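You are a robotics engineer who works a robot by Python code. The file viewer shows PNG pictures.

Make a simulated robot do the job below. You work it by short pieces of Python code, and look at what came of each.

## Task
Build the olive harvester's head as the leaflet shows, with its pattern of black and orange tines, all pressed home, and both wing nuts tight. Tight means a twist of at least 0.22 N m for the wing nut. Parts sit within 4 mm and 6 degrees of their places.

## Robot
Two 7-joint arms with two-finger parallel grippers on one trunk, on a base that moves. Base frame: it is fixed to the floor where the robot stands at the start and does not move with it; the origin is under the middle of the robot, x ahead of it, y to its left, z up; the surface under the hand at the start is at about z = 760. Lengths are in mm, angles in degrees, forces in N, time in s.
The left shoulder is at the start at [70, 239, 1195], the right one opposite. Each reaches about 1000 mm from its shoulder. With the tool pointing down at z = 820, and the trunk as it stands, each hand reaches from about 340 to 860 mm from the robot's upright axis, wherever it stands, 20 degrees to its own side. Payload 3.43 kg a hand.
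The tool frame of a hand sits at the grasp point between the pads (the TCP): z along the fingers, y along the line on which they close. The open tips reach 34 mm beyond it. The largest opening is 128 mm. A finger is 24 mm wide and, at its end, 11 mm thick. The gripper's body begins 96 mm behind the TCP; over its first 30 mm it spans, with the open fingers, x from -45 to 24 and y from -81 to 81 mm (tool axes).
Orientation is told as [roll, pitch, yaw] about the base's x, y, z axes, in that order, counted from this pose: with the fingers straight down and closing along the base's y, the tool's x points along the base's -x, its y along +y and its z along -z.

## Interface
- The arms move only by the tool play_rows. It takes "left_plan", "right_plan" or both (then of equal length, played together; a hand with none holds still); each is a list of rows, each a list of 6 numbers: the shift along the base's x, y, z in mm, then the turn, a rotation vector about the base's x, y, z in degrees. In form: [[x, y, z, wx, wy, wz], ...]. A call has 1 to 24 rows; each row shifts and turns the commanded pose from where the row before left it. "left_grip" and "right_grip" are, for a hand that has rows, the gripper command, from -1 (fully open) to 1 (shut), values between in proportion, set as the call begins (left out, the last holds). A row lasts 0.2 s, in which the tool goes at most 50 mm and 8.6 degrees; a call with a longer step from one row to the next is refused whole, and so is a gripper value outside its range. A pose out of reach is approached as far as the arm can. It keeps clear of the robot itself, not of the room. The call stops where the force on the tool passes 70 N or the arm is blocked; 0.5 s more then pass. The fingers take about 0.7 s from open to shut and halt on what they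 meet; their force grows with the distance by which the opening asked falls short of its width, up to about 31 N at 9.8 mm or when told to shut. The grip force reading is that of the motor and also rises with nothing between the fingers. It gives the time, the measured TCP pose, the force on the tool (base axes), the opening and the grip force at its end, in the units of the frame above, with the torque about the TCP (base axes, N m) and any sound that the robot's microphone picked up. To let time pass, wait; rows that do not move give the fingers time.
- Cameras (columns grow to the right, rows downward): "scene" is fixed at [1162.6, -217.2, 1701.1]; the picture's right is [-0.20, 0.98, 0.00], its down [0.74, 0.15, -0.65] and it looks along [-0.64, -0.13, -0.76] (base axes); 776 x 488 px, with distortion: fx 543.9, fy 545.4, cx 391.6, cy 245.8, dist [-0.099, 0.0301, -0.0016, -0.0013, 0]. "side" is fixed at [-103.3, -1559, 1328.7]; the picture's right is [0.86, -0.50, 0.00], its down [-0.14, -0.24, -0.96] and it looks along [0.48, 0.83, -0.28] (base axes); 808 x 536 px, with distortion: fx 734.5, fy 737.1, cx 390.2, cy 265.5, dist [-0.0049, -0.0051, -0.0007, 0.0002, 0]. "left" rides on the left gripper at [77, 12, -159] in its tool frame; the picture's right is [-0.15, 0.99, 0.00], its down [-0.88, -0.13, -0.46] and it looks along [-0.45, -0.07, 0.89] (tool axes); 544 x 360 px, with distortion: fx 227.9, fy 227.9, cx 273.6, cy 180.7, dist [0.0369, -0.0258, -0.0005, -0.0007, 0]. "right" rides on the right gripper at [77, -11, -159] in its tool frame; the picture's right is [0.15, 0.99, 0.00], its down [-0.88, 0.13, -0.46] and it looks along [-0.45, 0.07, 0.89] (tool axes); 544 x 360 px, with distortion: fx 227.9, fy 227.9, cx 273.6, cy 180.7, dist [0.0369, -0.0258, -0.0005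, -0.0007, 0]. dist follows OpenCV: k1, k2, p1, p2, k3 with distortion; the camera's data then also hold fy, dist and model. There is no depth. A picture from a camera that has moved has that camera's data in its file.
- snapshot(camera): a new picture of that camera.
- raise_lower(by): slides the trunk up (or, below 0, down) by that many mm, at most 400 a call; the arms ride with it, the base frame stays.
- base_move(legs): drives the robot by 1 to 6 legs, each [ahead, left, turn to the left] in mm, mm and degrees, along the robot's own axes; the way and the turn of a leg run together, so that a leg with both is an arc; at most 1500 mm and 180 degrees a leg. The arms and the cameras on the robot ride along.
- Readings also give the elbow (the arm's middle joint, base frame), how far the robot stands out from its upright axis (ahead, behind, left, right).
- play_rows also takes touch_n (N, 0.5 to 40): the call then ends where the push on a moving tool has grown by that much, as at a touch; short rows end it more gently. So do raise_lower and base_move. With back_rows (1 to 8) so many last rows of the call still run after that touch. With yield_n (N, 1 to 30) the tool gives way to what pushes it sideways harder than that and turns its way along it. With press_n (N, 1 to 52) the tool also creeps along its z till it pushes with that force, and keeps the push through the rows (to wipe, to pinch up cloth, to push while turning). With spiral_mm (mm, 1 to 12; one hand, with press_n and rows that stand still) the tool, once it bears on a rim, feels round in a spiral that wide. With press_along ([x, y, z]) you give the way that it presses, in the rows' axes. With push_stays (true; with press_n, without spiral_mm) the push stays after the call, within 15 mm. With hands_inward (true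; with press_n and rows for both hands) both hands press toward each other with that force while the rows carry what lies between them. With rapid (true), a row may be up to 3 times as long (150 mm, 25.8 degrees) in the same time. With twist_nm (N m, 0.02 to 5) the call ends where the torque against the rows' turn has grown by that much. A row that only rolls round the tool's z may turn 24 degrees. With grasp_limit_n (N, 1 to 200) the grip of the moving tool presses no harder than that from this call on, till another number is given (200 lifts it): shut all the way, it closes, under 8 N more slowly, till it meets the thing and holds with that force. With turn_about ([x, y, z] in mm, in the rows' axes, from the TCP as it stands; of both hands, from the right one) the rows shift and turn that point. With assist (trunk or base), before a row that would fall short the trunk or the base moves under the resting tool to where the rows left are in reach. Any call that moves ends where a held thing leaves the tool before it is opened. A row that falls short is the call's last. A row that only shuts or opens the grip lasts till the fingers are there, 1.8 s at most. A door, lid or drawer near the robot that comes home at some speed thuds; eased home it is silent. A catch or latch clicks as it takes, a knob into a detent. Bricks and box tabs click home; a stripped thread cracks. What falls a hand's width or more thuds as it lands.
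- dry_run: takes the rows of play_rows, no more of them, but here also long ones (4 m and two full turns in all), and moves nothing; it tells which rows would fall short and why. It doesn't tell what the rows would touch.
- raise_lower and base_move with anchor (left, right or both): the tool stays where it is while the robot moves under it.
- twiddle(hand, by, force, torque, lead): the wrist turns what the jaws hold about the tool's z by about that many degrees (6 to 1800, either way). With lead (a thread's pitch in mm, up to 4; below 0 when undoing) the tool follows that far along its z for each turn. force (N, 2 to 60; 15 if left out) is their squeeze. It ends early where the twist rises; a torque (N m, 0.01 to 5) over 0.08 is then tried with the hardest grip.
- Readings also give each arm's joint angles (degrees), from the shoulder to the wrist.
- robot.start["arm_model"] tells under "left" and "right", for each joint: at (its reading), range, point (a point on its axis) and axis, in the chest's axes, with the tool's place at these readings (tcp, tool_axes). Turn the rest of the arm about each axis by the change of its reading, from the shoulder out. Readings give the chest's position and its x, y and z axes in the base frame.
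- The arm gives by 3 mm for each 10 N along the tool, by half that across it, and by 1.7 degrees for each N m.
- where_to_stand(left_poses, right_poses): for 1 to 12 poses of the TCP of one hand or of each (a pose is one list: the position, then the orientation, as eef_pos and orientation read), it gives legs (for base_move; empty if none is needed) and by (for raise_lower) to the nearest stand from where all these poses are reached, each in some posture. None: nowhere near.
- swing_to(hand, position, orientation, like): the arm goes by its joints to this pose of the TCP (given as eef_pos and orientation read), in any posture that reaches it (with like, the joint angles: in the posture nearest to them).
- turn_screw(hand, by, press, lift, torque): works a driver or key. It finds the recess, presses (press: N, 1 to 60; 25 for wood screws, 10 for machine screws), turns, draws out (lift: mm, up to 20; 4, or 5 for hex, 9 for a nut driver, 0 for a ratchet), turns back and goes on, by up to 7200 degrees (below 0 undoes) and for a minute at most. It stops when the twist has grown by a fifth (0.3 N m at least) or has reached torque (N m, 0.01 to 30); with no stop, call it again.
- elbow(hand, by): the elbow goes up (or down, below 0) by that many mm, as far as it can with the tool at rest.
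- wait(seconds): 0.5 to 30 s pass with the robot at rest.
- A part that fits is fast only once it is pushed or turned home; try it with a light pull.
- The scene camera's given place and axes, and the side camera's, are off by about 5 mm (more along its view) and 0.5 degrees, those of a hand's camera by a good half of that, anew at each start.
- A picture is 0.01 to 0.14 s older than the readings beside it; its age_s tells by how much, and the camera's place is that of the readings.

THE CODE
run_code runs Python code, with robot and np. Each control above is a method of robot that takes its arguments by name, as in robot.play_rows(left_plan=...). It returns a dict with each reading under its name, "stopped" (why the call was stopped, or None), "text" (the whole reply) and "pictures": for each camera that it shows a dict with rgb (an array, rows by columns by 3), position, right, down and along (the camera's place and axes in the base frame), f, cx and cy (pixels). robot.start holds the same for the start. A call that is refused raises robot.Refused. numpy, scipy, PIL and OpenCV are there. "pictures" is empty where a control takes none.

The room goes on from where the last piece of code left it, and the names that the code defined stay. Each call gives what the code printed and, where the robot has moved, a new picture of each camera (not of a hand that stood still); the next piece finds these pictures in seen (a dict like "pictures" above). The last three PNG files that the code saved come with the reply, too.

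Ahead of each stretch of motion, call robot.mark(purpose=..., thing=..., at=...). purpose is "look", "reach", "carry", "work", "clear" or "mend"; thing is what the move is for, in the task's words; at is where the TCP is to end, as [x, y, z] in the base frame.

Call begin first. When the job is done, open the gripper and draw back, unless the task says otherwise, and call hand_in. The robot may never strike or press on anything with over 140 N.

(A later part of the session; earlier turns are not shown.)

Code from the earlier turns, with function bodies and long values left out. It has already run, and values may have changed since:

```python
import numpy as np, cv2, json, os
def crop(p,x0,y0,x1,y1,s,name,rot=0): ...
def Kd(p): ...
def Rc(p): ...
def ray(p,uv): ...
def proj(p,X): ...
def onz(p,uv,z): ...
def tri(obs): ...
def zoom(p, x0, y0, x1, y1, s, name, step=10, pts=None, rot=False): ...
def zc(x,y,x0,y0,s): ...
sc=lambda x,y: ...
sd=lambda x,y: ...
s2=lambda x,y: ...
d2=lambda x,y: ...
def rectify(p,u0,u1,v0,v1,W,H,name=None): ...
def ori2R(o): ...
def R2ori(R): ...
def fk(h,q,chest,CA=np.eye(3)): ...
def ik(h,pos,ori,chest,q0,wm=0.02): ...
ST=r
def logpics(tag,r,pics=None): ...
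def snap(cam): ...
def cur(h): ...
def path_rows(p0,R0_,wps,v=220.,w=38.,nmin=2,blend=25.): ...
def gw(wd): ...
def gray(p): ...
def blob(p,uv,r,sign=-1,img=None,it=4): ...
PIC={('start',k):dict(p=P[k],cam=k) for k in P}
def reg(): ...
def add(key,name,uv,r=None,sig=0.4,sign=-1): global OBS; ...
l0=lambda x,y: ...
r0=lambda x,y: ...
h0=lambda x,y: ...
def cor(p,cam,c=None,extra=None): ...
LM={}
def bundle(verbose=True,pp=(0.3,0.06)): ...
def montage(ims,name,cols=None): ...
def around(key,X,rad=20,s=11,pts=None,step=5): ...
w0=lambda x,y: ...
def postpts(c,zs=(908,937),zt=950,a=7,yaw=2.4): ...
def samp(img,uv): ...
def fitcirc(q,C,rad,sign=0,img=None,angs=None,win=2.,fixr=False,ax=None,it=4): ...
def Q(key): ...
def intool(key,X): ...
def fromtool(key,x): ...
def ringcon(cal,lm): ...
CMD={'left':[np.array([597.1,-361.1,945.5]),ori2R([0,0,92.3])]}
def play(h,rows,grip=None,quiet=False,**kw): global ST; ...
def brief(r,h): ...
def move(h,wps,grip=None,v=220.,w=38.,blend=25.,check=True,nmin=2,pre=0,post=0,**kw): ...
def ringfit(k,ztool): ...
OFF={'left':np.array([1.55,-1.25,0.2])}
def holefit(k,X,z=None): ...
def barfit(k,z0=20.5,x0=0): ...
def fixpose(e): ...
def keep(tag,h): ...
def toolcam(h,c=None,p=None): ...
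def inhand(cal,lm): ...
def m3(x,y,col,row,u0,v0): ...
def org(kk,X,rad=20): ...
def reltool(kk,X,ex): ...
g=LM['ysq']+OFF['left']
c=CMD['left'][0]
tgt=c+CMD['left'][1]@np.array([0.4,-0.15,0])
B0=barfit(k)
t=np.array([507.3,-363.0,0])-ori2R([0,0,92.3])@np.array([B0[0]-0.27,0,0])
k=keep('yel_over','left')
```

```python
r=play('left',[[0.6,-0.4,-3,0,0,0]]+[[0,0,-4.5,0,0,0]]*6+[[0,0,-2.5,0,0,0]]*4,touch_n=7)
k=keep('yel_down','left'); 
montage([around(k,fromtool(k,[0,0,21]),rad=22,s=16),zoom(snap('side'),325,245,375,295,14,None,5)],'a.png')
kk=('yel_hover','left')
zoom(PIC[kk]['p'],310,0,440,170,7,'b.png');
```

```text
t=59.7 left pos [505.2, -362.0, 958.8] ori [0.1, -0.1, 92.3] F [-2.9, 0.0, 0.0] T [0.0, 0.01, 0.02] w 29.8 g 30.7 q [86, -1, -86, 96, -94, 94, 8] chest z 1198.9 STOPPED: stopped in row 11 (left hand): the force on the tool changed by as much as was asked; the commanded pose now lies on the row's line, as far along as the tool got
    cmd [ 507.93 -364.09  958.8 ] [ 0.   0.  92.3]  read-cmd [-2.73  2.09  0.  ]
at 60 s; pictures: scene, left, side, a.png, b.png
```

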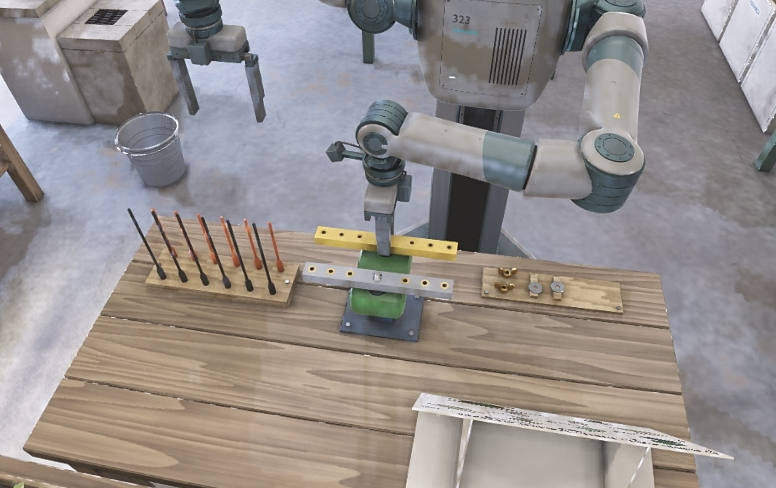

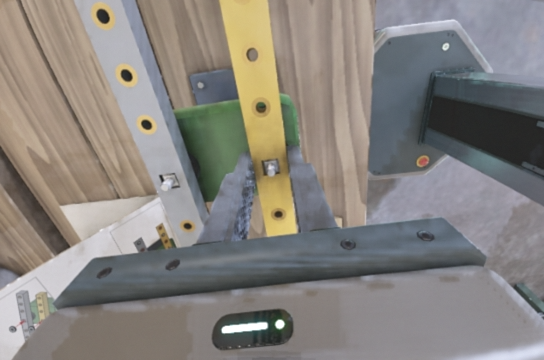

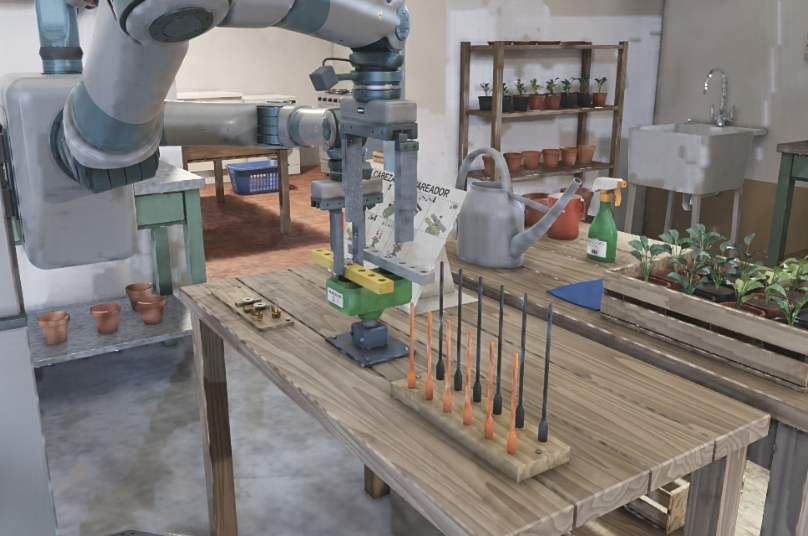

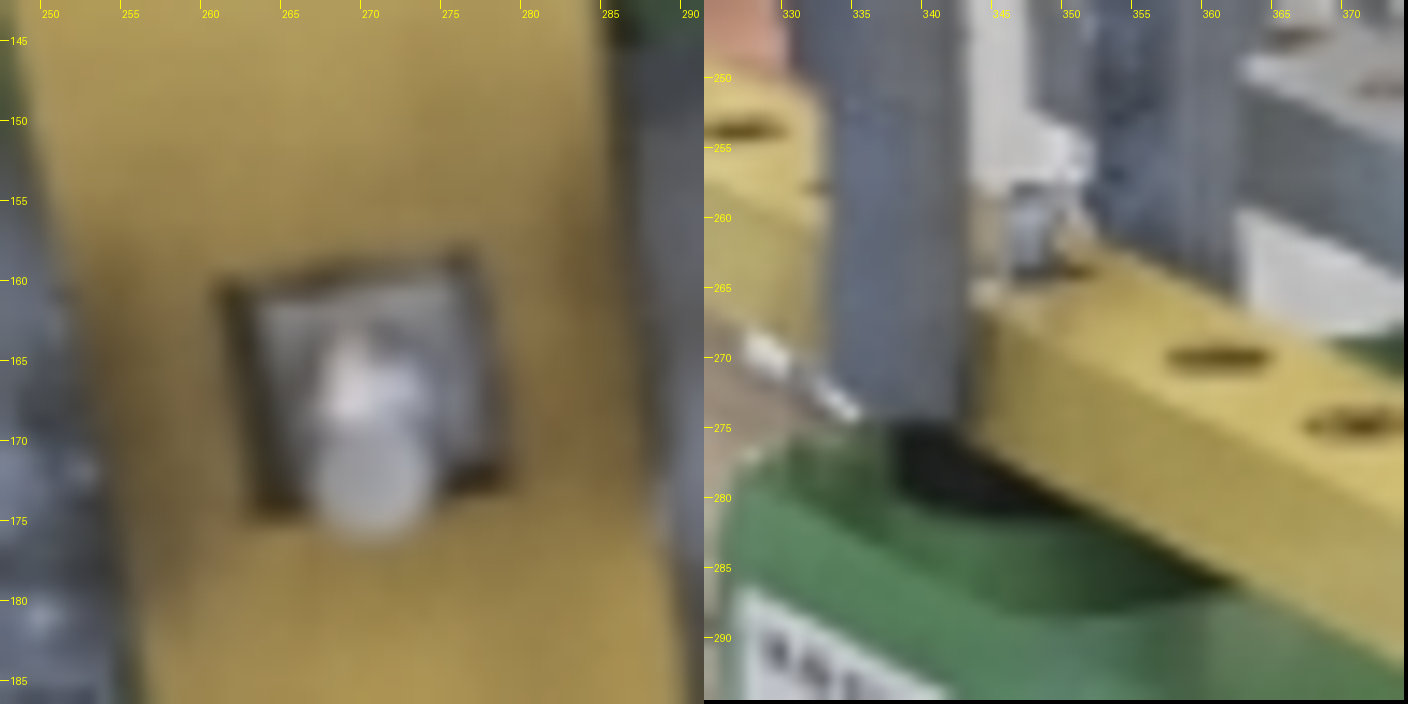

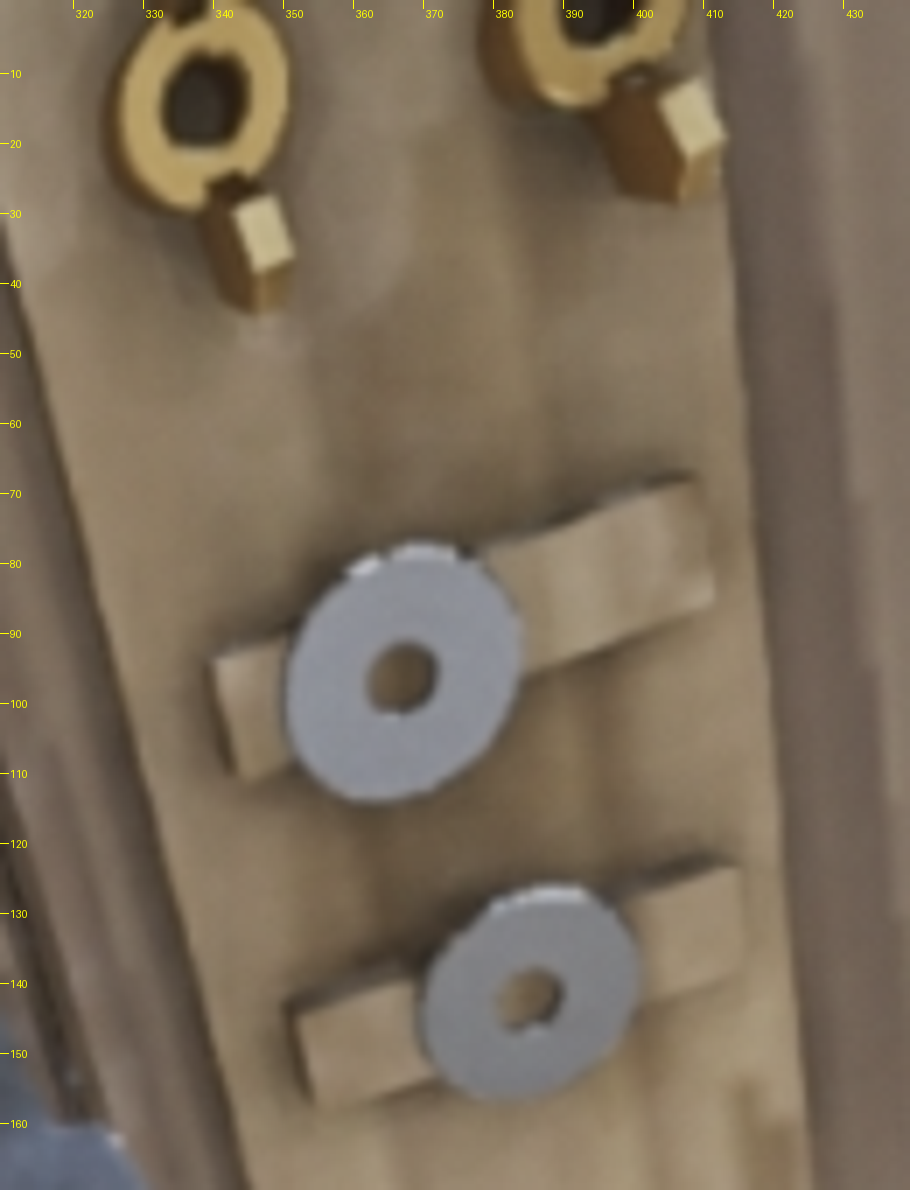

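```python
OFF['left']=np.array([1.7,-1.5,-0.4])
robot.mark(purpose='clear',thing='yellow bar',at=[507,-364,1000])
play('left',[[-0.6,0,0,0,0,0]],grip=gw(39))
robot.mark(purpose='reach',thing='first washer',at=[425,-5,806])
g=LM['w2']+OFF['left']
r=move('left',[([507.3,-364.1,1005],[0,0,92.3]),([455,-190,990],None),([g[0],g[1],870],[0,0,2.3]),([g[0],g[1],832],[0,0,2.3])],w=42)
k=keep('w2_hover','left')
def washfit(k,C):
    q=Q(k); img=q['rgb'][...,2].astype(float)
    o=fitcirc(q,C,14.6,-1,img=img,win=3); i=fitcirc(q,o[0],4.5,1,img=img)
    print('washer',intool(k,o[0]),round(o[1],2),round(o[2],2),intool(k,i[0]),round(i[1],2),round(i[2],2)); return (o[0]+i[0])/2
C=washfit(k,LM['w2']); print(C)
zoom(PIC[k]['p'],110,100,330,220,6,'a.png',pts=proj(Q(k),np.array([LM['w1'],LM['w2']])));
```

```text
t=60.4 left pos [505.3, -362.2, 958.6] ori [-0.3, -0.4, 92.3] F [0.6, 0.4, 1.0] T [0.01, 0.01, 0.02] w 38.7 g 0.1 q [86, -1, -86, 96, -94, 94, 9] chest z 1199.0
    cmd [ 507.33 -364.09  958.8 ] [ 0.   0.  92.3]  read-cmd [-2.03  1.89 -0.2 ]
t=63.9 left pos [425.7, -3.0, 833.0] ori [-0.2, -0.1, 2.1] F [-0.3, 0.2, 0.1] T [0.0, 0.0, -0.01] w 38.7 g 0.1 q [72, 51, -93, 134, -110, 86, -93] chest z 1198.7
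    cmd [426.75  -6.36 832.  ] [0.  0.  2.3]  read-cmd [-1.05  3.36  1.  ]
washer [-0.09 -0.92 54.58] 14.56 0.18 [-0.18 -1.09 54.58] 4.55 0.08
[425.68  -5.08 778.02]
at 64 s; pictures: scene, left, side, a.png
```

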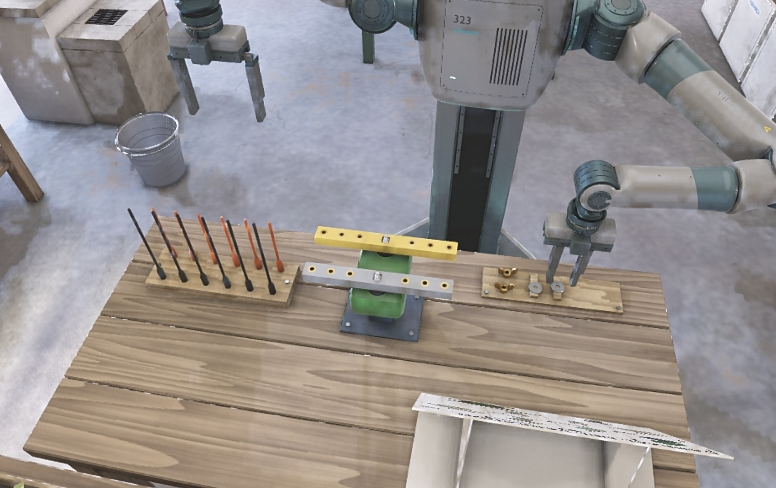

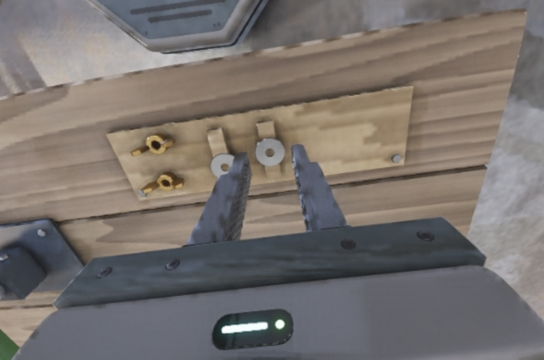

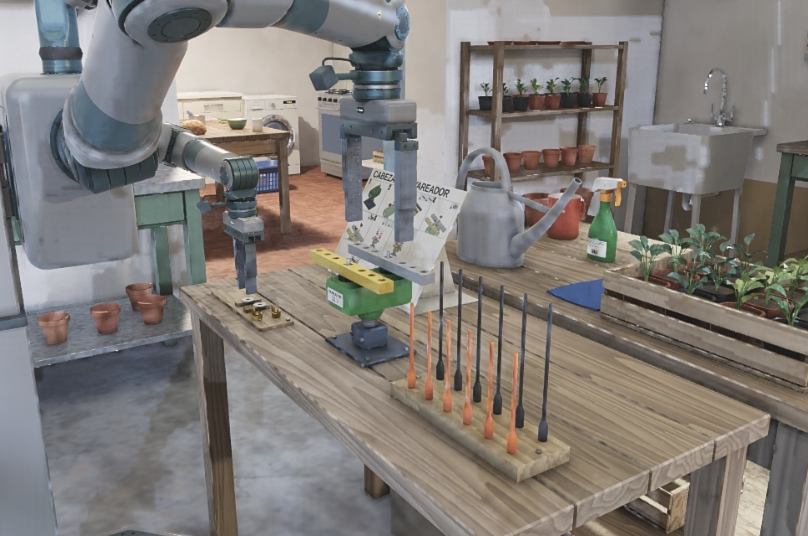

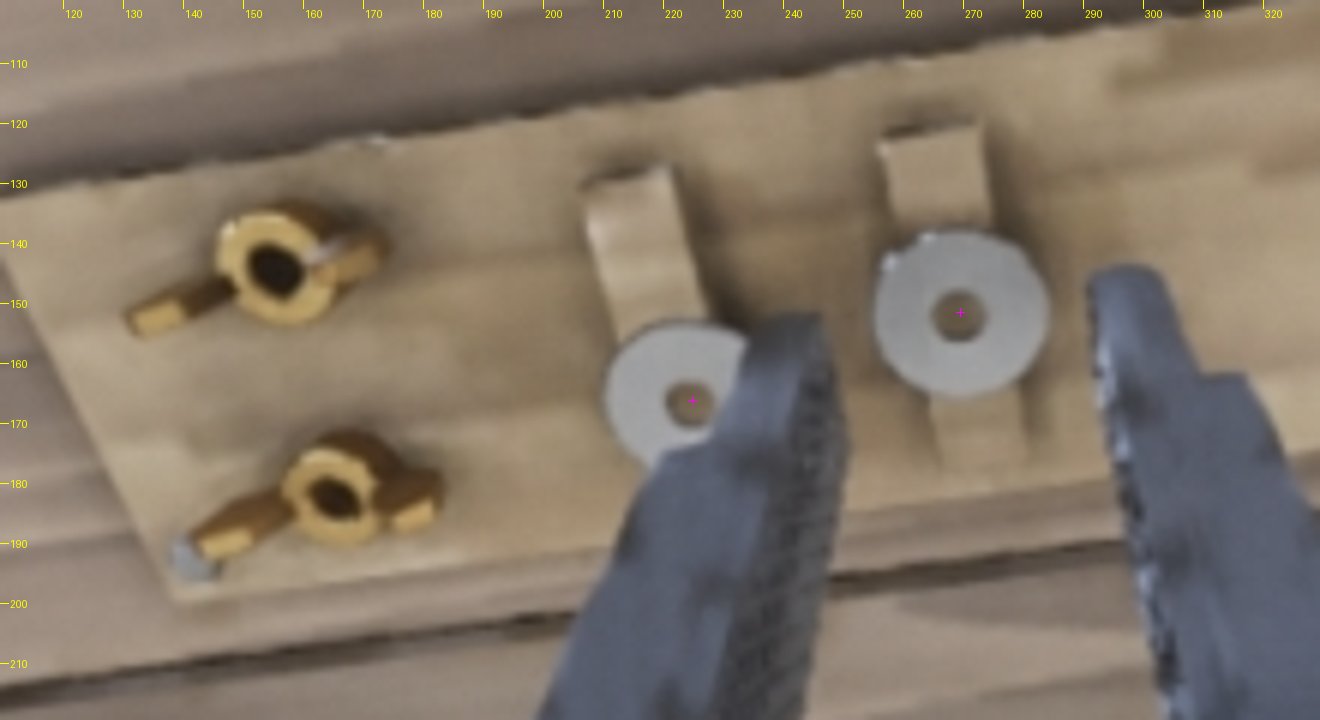

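```python
c=CMD['left'][0]; tgt=c+CMD['left'][1]@np.array([-0.1,-0.8,0]); tgt[2]=805.3
move('left',[(tgt,None)],v=70)
play('left',[[0]*6],grip=1,grasp_limit_n=18)
k=keep('w2_held','left'); C=washfit(k,[*PIC[k]['pos'][:2],778]); W0=intool(k,C)
zoom(PIC[k]['p'],230,125,310,195,10,'a.png',5);
```

```text
t=64.8 left pos [425.7, -5.2, 805.9] ori [-0.2, 0.0, 2.1] F [0.2, -0.1, 0.2] T [0.01, 0.0, -0.01] w 38.7 g 0.1 q [69, 50, -94, 132, -114, 84, -94] chest z 1198.7
    cmd [426.88  -7.16 805.3 ] [0.  0.  2.3]  read-cmd [-1.18  1.96  0.6 ]
t=65.5 left pos [424.9, -6.5, 806.9] ori [0.0, 0.1, 2.2] F [1.2, 0.8, 0.9] T [-0.02, 0.01, 0.01] w 29.1 g 17.5 q [69, 50, -94, 132, -114, 84, -94] chest z 1198.7 {'left_mean force': [-0.07, -0.15, -0.1]}
    cmd [426.88  -7.16 805.3 ] [0.  0.  2.3]  read-cmd [-1.98  0.66  1.6 ]
washer [ 0.16 -0.18 27.93] 14.7 0.2 [-0.17 -0.01 27.93] 4.54 0.09
at 66 s; pictures: scene, left, side, a.png
```

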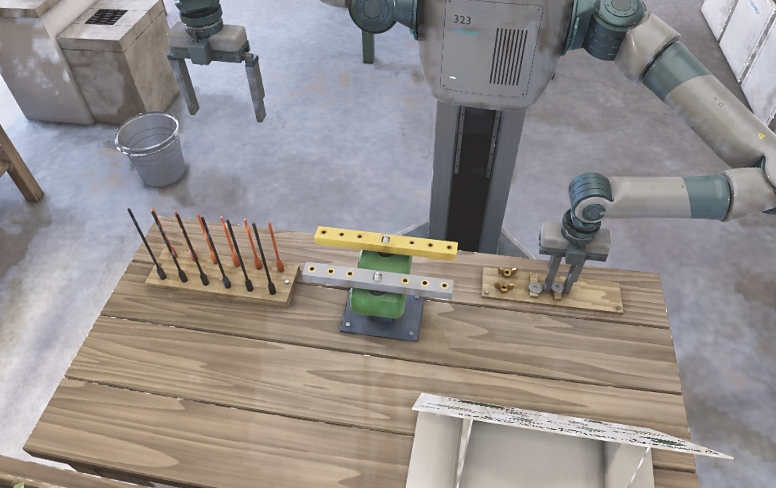

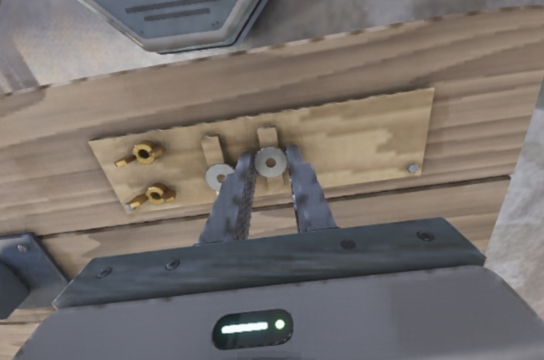

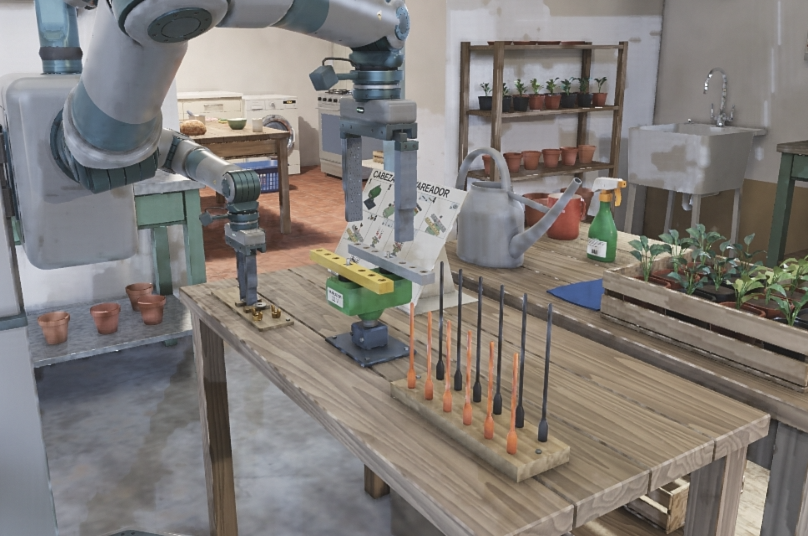

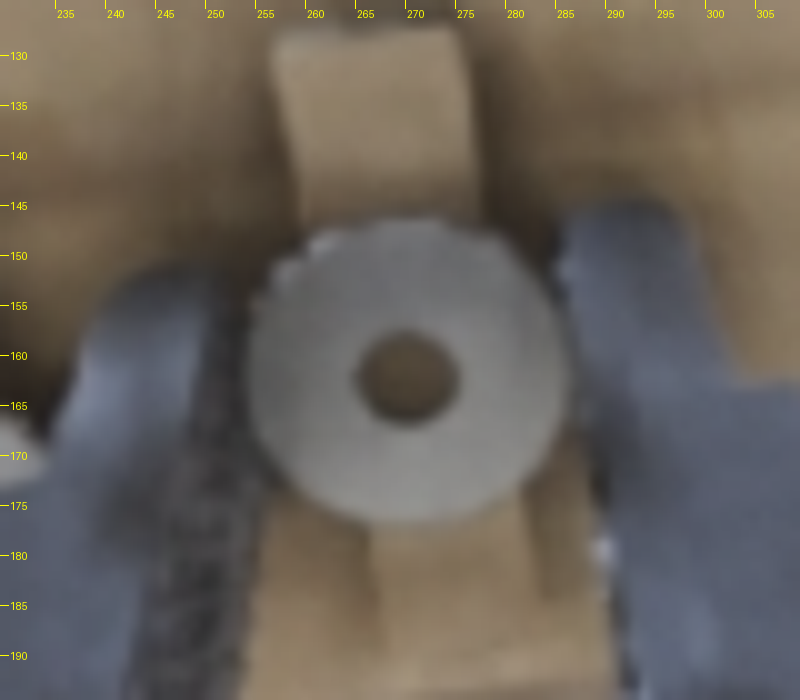

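```python
robot.mark(purpose='carry',thing='first washer',at=[595.4,-358,974])
FARC=np.array([597.2,-359.5]); NEARC=np.array([507.2,-363.3])
c=CMD['left'][0]; t=FARC-(CMD['left'][1]@np.r_[W0[:2],0])[:2]
r=move('left',[(c+[0,-3,55],None),([510,-180,1003],None),([t[0],t[1],1003],None),([t[0],t[1],983],[0,0,2.3])],blend=18)
k=keep('w2_over','left')
C=washfit(k,fromtool(k,W0))
montage([around(k,C,rad=22,s=16,pts=[LM['tf'],C]),zoom(snap('side'),365,232,415,282,14,None,5)],'a.png')
```

```text
t=68.7 left pos [596.0, -358.8, 982.6] ori [0.0, 0.1, 2.2] F [-0.2, 1.0, -0.5] T [0.05, 0.02, -0.02] w 29.1 g 17.7 q [89, -2, -85, 79, -92, 94, -97] chest z 1203.4
    cmd [ 597.19 -359.41  983.  ] [0.  0.  2.3]  read-cmd [-1.19  0.61 -0.4 ]
washer [ 0.54 -0.4  27.93] 14.68 0.18 [-0.09  0.   27.93] 4.58 0.1
at 69 s; pictures: scene, left, side, a.png
```

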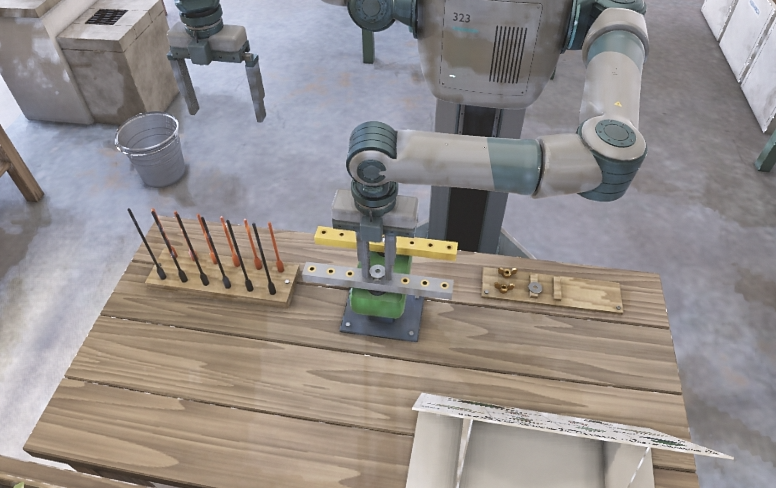

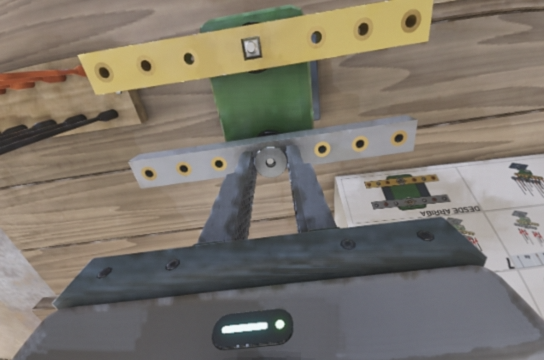

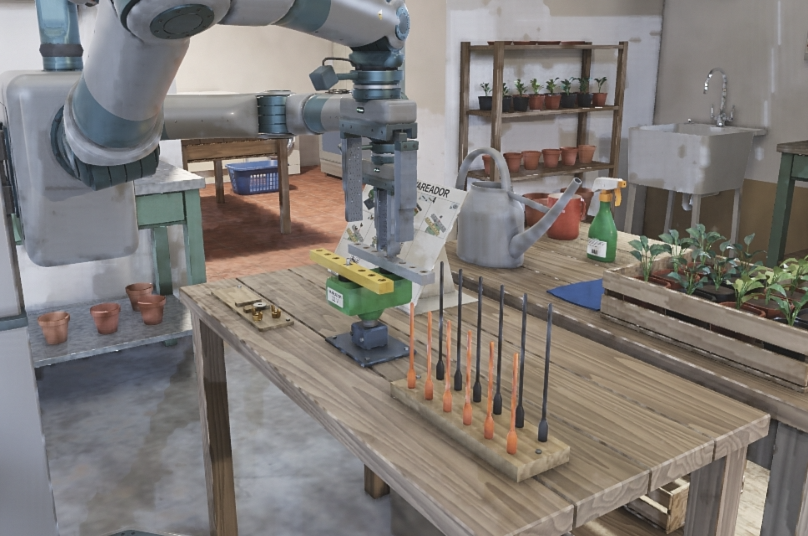

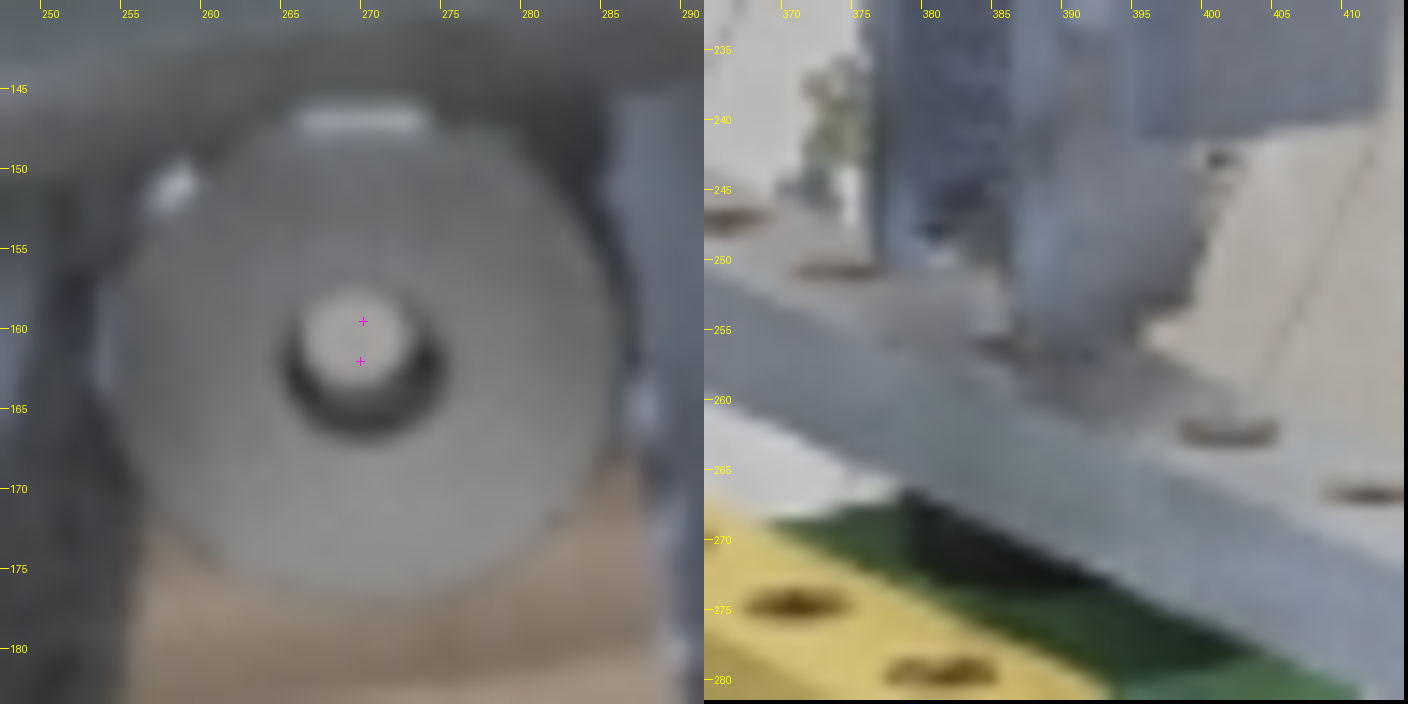

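```python
r=play('left',[[0.1,-0.5,-1.5,0,0,0]]+[[0,0,-2.2,0,0,0]]*5,touch_n=3)
k=keep('w2_down','left')
montage([around(k,fromtool(k,W0),rad=22,s=16),zoom(snap('scene'),355,255,400,300,15.6,None,5)],'a.png')
```

```text
t=70.6 left pos [596.1, -358.1, 973.3] ori [0.1, 0.1, 2.2] F [0.9, 1.4, 0.1] T [0.02, 0.01, 0.01] w 29.1 g 17.8 q [88, -2, -86, 79, -93, 94, -97] chest z 1203.3 STOPPED: stopped in row 6 (left hand): the force on the tool changed by as much as was asked; the commanded pose now lies on the row's line, as far along as the tool got
    cmd [ 597.29 -359.91  973.3 ] [0.  0.  2.3]  read-cmd [-1.19  1.81  0.  ]
at 71 s; pictures: scene, left, side, a.png
```

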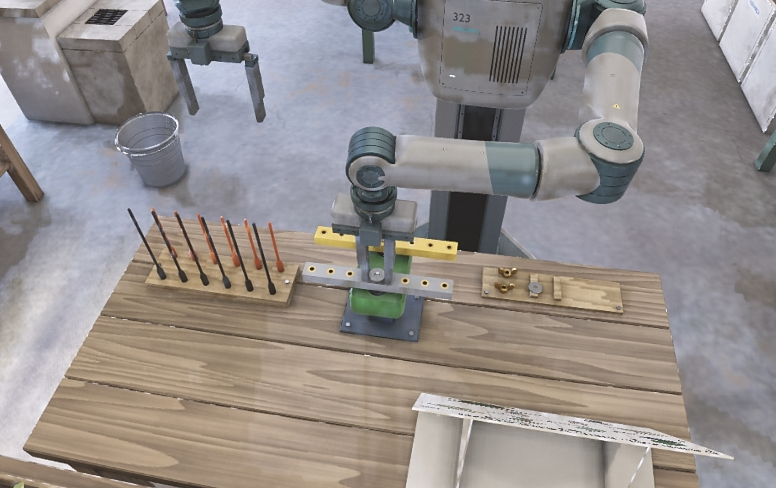

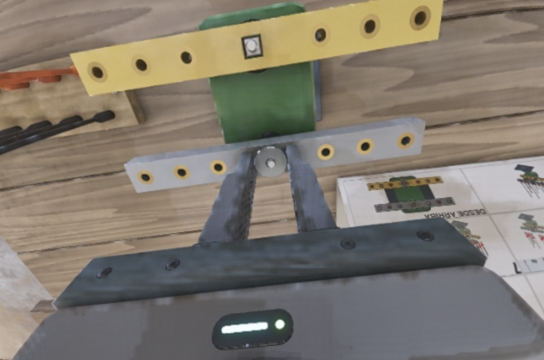

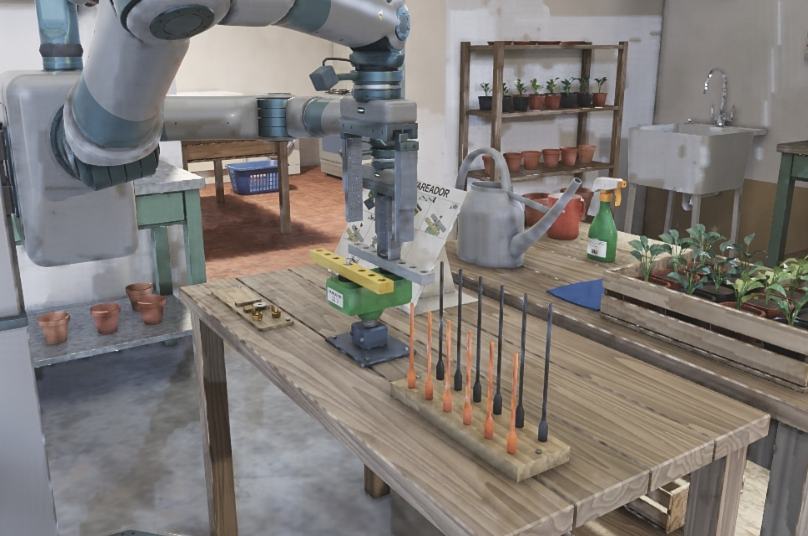

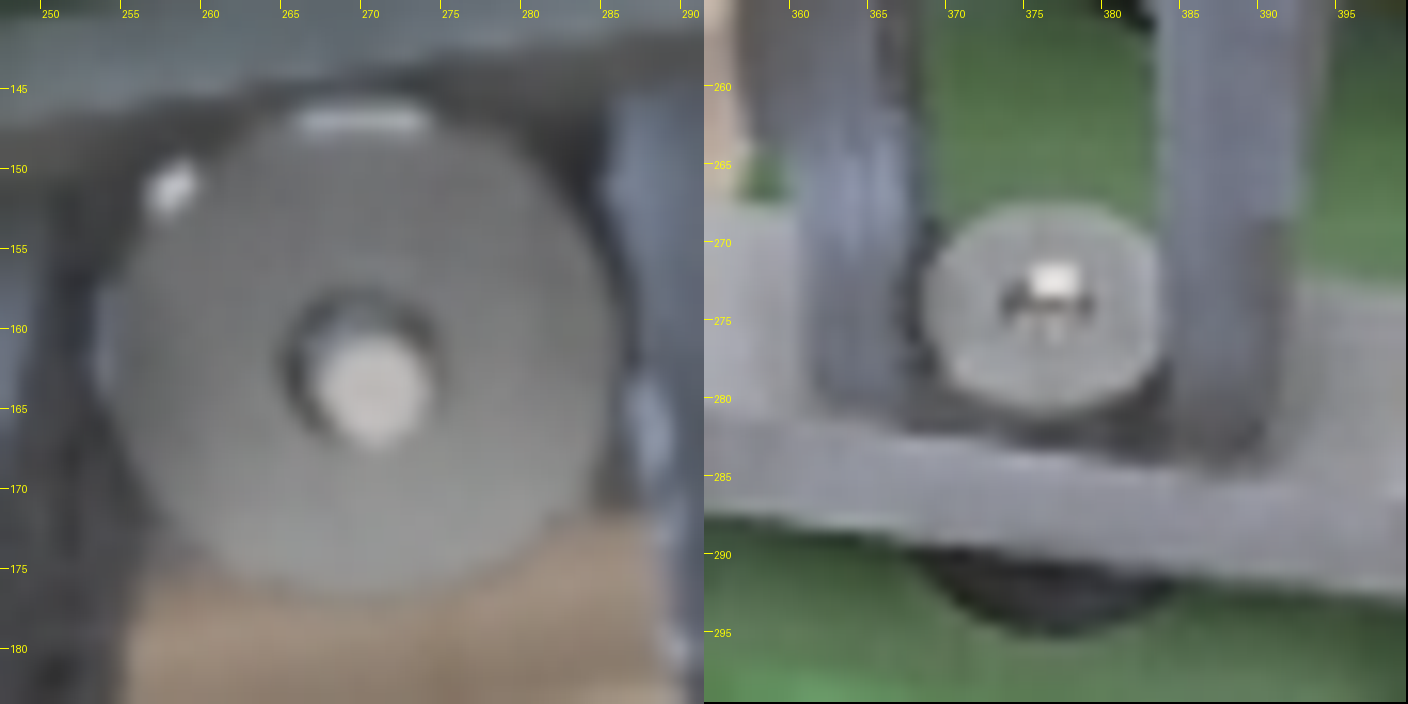

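```python
robot.mark(purpose='clear',thing='first washer',at=[597,-360,1000])
play('left',[[0,0.4,0.6,0,0,0],[0]*6],grip=gw(38))
k=keep('w2_rel','left'); im1=around(k,fromtool(k,W0),rad=22,s=16)
robot.mark(purpose='reach',thing='second washer',at=[436,-52,806])
g=LM['w1']+OFF['left']+[0.2,-0.4,0]
r=move('left',[([597.3,-359.5,1005],None),([505,-185,995],None),([g[0],g[1],880],None),([g[0],g[1],830],[0,0,2.3])])
k=keep('w1_hover','left')
C=washfit(k,LM['w1']); print(C)
montage([im1,zoom(PIC[k]['p'],160,105,300,205,6,None,pts=proj(Q(k),np.array([LM['w1']])))],'a.png')
```

```text
t=71.3 left pos [595.9, -357.6, 973.3] ori [0.1, 0.1, 2.2] F [-0.6, 0.4, -0.2] T [0.01, 0.03, 0.0] w 38.0 g 0.6 q [88, -2, -86, 79, -93, 94, -97] chest z 1203.3
    cmd [ 597.29 -359.51  973.9 ] [0.  0.  2.3]  read-cmd [-1.39  1.91 -0.6 ]
t=74.6 left pos [436.9, -53.9, 830.1] ori [-0.1, -0.1, 2.1] F [-0.8, 0.4, 0.3] T [-0.01, 0.03, 0.03] w 38.0 g 0.0 q [72, 43, -92, 132, -110, 88, -89] chest z 1196.8
    cmd [437.81 -54.35 830.  ] [0.  0.  2.3]  read-cmd [-0.91  0.45  0.1 ]
washer [ 0.68  0.93 52.69] 14.76 0.19 [ 0.12  0.9  52.69] 4.4 0.12
[436.06 -52.51 778.  ]
at 75 s; pictures: scene, left, side, a.png
```

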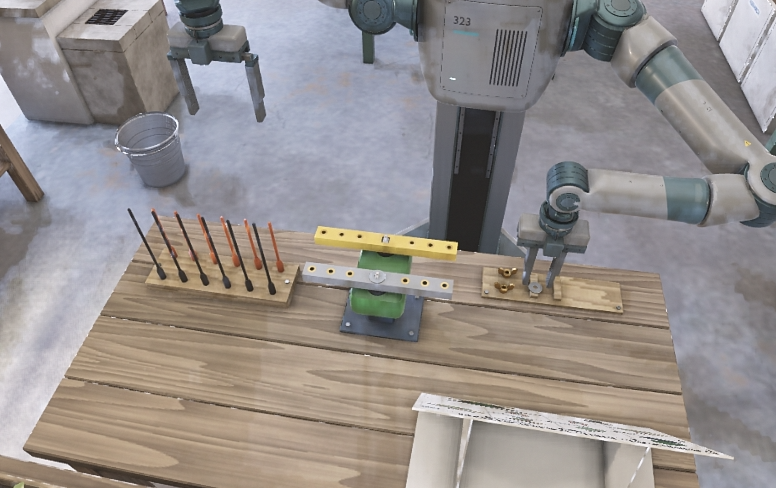

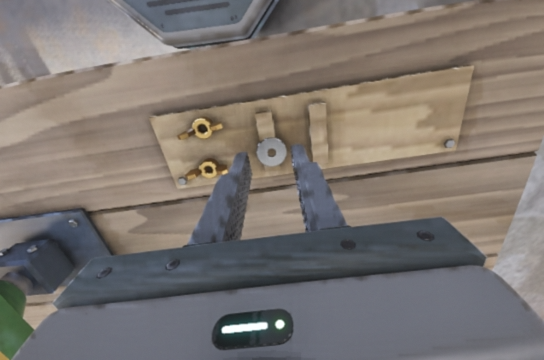

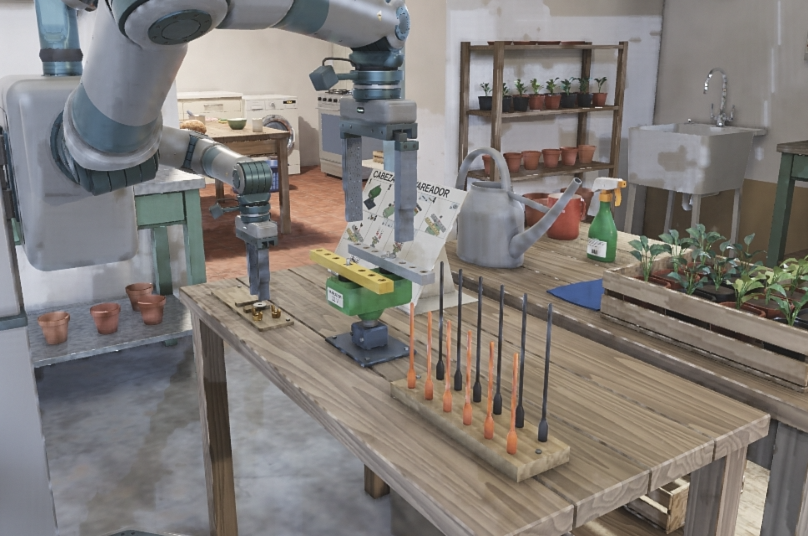

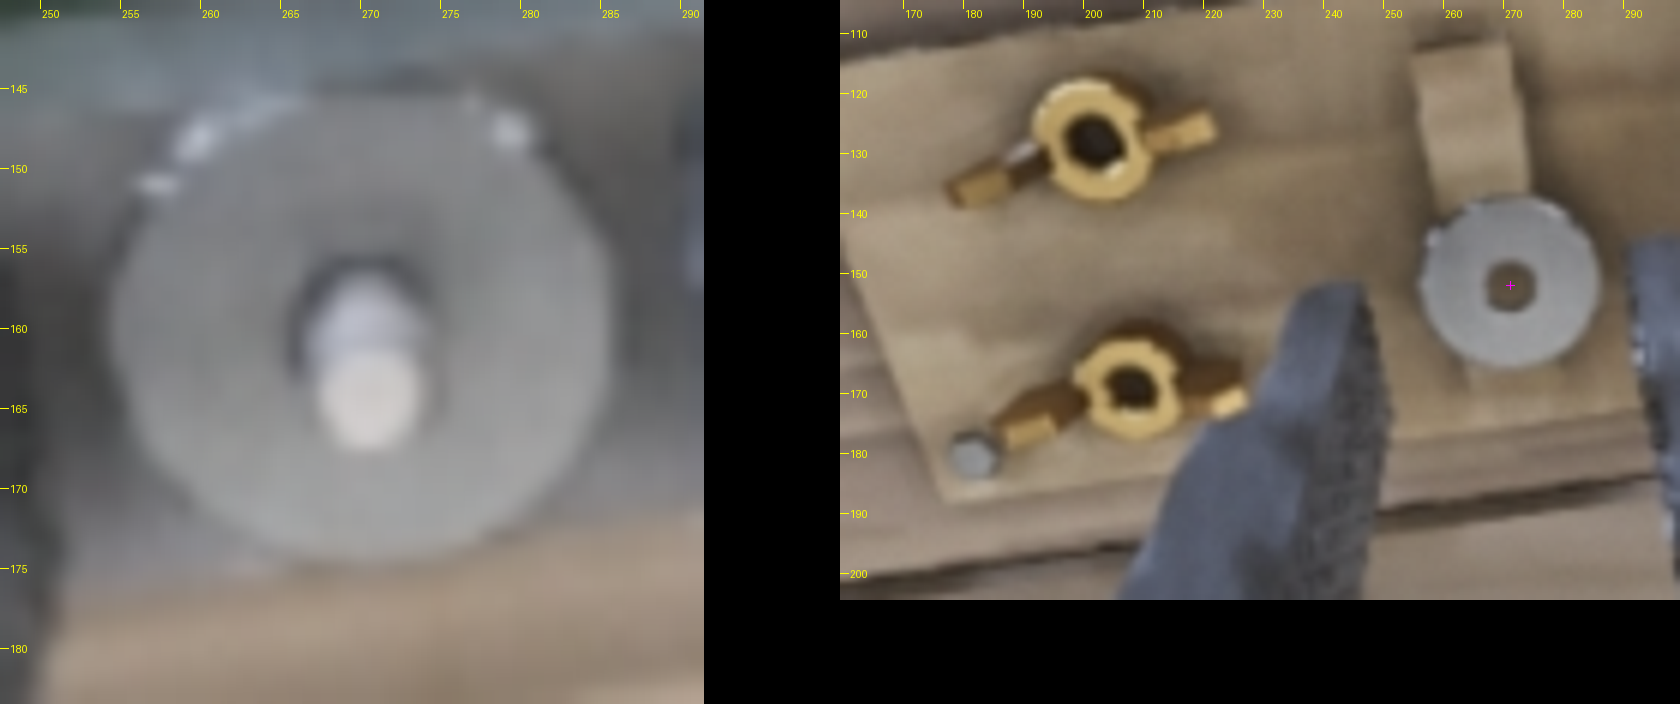

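```python
c=CMD['left'][0]; tgt=c+CMD['left'][1]@np.array([0.3,0.7,0]); tgt[2]=805.8
move('left',[(tgt,None)],v=70)
play('left',[[0]*6],grip=1,grasp_limit_n=18)
k=keep('w1_held','left'); C=washfit(k,[*PIC[k]['pos'][:2],778]); W0=intool(k,C)
assert 27<ST['left_gripper_width']<31
robot.mark(purpose='carry',thing='second washer',at=[505.5,-362,974])
c=CMD['left'][0]; t=NEARC-(CMD['left'][1]@np.r_[W0[:2],0])[:2]
r=move('left',[(c+[0,-3,55],None),([465,-185,1003],None),([t[0],t[1],1003],None),([t[0],t[1],983],[0,0,2.3])],blend=18)
k=keep('w1_over','left')
C=washfit(k,fromtool(k,W0))
montage([around(k,C,rad=22,s=16,pts=[LM['tn'],C])],'a.png')
```

```text
t=75.5 left pos [437.4, -53.3, 807.0] ori [-0.1, -0.1, 2.1] F [0.3, -0.3, 0.2] T [-0.04, 0.0, -0.01] w 38.0 g 0.1 q [70, 42, -94, 130, -113, 86, -90] chest z 1196.8
    cmd [437.48 -53.66 805.8 ] [0.  0.  2.3]  read-cmd [-0.08  0.36  1.2 ]
t=76.1 left pos [437.0, -53.3, 806.8] ori [0.0, 0.0, 2.1] F [0.2, -0.7, -0.3] T [0.0, 0.0, 0.02] w 29.1 g 17.9 q [70, 42, -94, 130, -113, 86, -89] chest z 1196.8 {'left_mean force': [-0.2, -0.06, 0.04]}
    cmd [437.48 -53.66 805.8 ] [0.  0.  2.3]  read-cmd [-0.48  0.36  1.  ]
washer [ 0.37  0.27 28.87] 14.82 0.23 [-0.11 -0.05 28.87] 4.47 0.11
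t=79.2 left pos [505.6, -362.8, 983.5] ori [0.0, 0.0, 2.1] F [1.2, 0.8, -0.4] T [0.02, 0.01, -0.02] w 29.2 g 17.3 q [88, -1, -84, 96, -92, 96, -81] chest z 1198.6
    cmd [ 507.33 -363.4   983.  ] [0.  0.  2.3]  read-cmd [-1.73  0.6   0.5 ]
washer [ 0.47 -0.31 28.87] 14.94 0.23 [ 0.26  0.13 28.87] 4.76 0.11
at 79 s; pictures: scene, left, side, a.png
```

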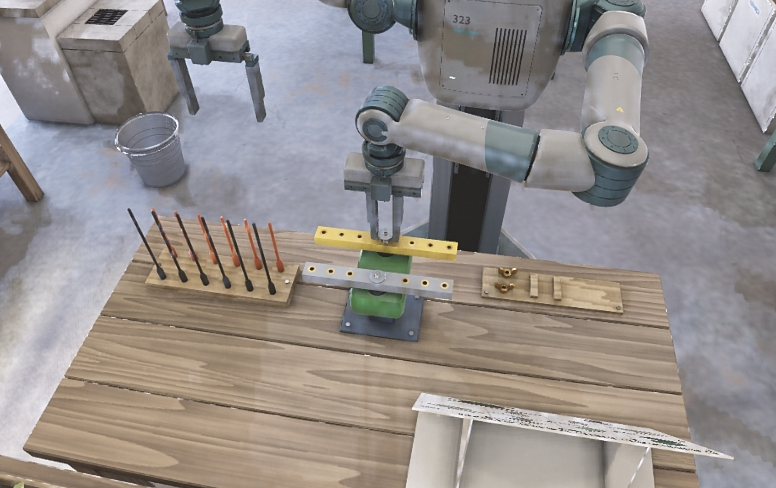

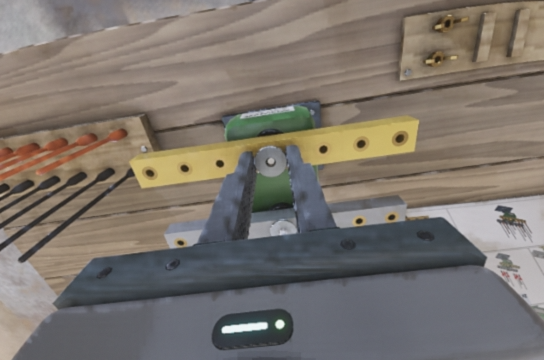

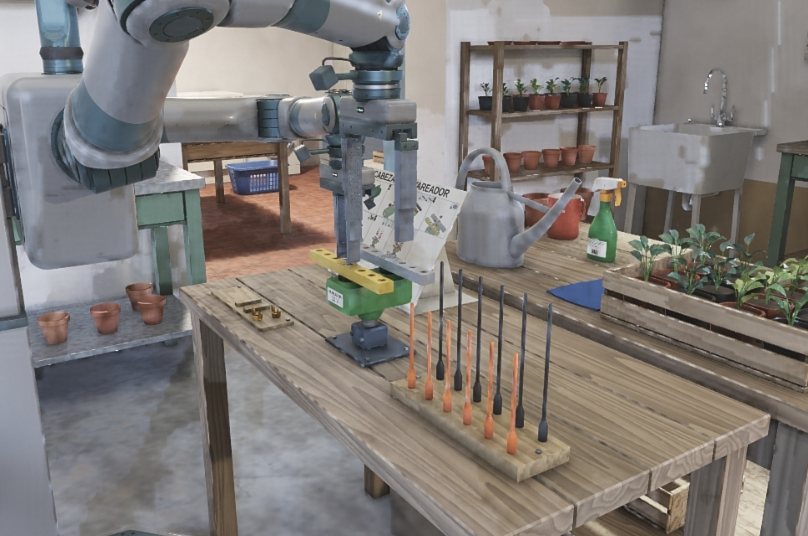

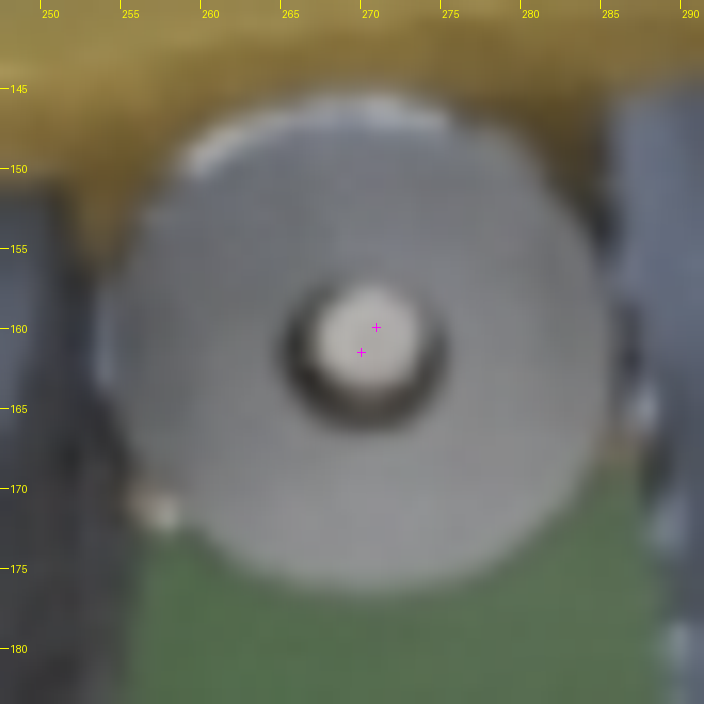

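```python
r=play('left',[[0.5,0.3,-1.5,0,0,0]]+[[0,0,-2.2,0,0,0]]*5,touch_n=3)
k=keep('w1_down','left')
im1=around(k,fromtool(k,W0),rad=22,s=16)
ims=[im1]
for kk in [('w1_held','left'),('w2_held','left'),('w2_hover','left')]:
    ims.append(around(kk,[428,-117,780],rad=55,s=6.4,step=10))
montage(ims,'a.png',2)
```

```text
t=81.2 left pos [506.6, -361.9, 973.9] ori [0.0, 0.0, 2.1] F [-0.9, -0.7, 0.1] T [0.0, 0.02, 0.0] w 29.2 g 17.7 q [87, -1, -85, 96, -92, 95, -82] chest z 1198.5 STOPPED: stopped in row 6 (left hand): the force on the tool changed by as much as was asked; the commanded pose now lies on the row's line, as far along as the tool got
    cmd [ 507.83 -363.1   973.9 ] [0.  0.  2.3]  read-cmd [-1.23  1.2   0.  ]
at 81 s; pictures: scene, left, side, a.png
```

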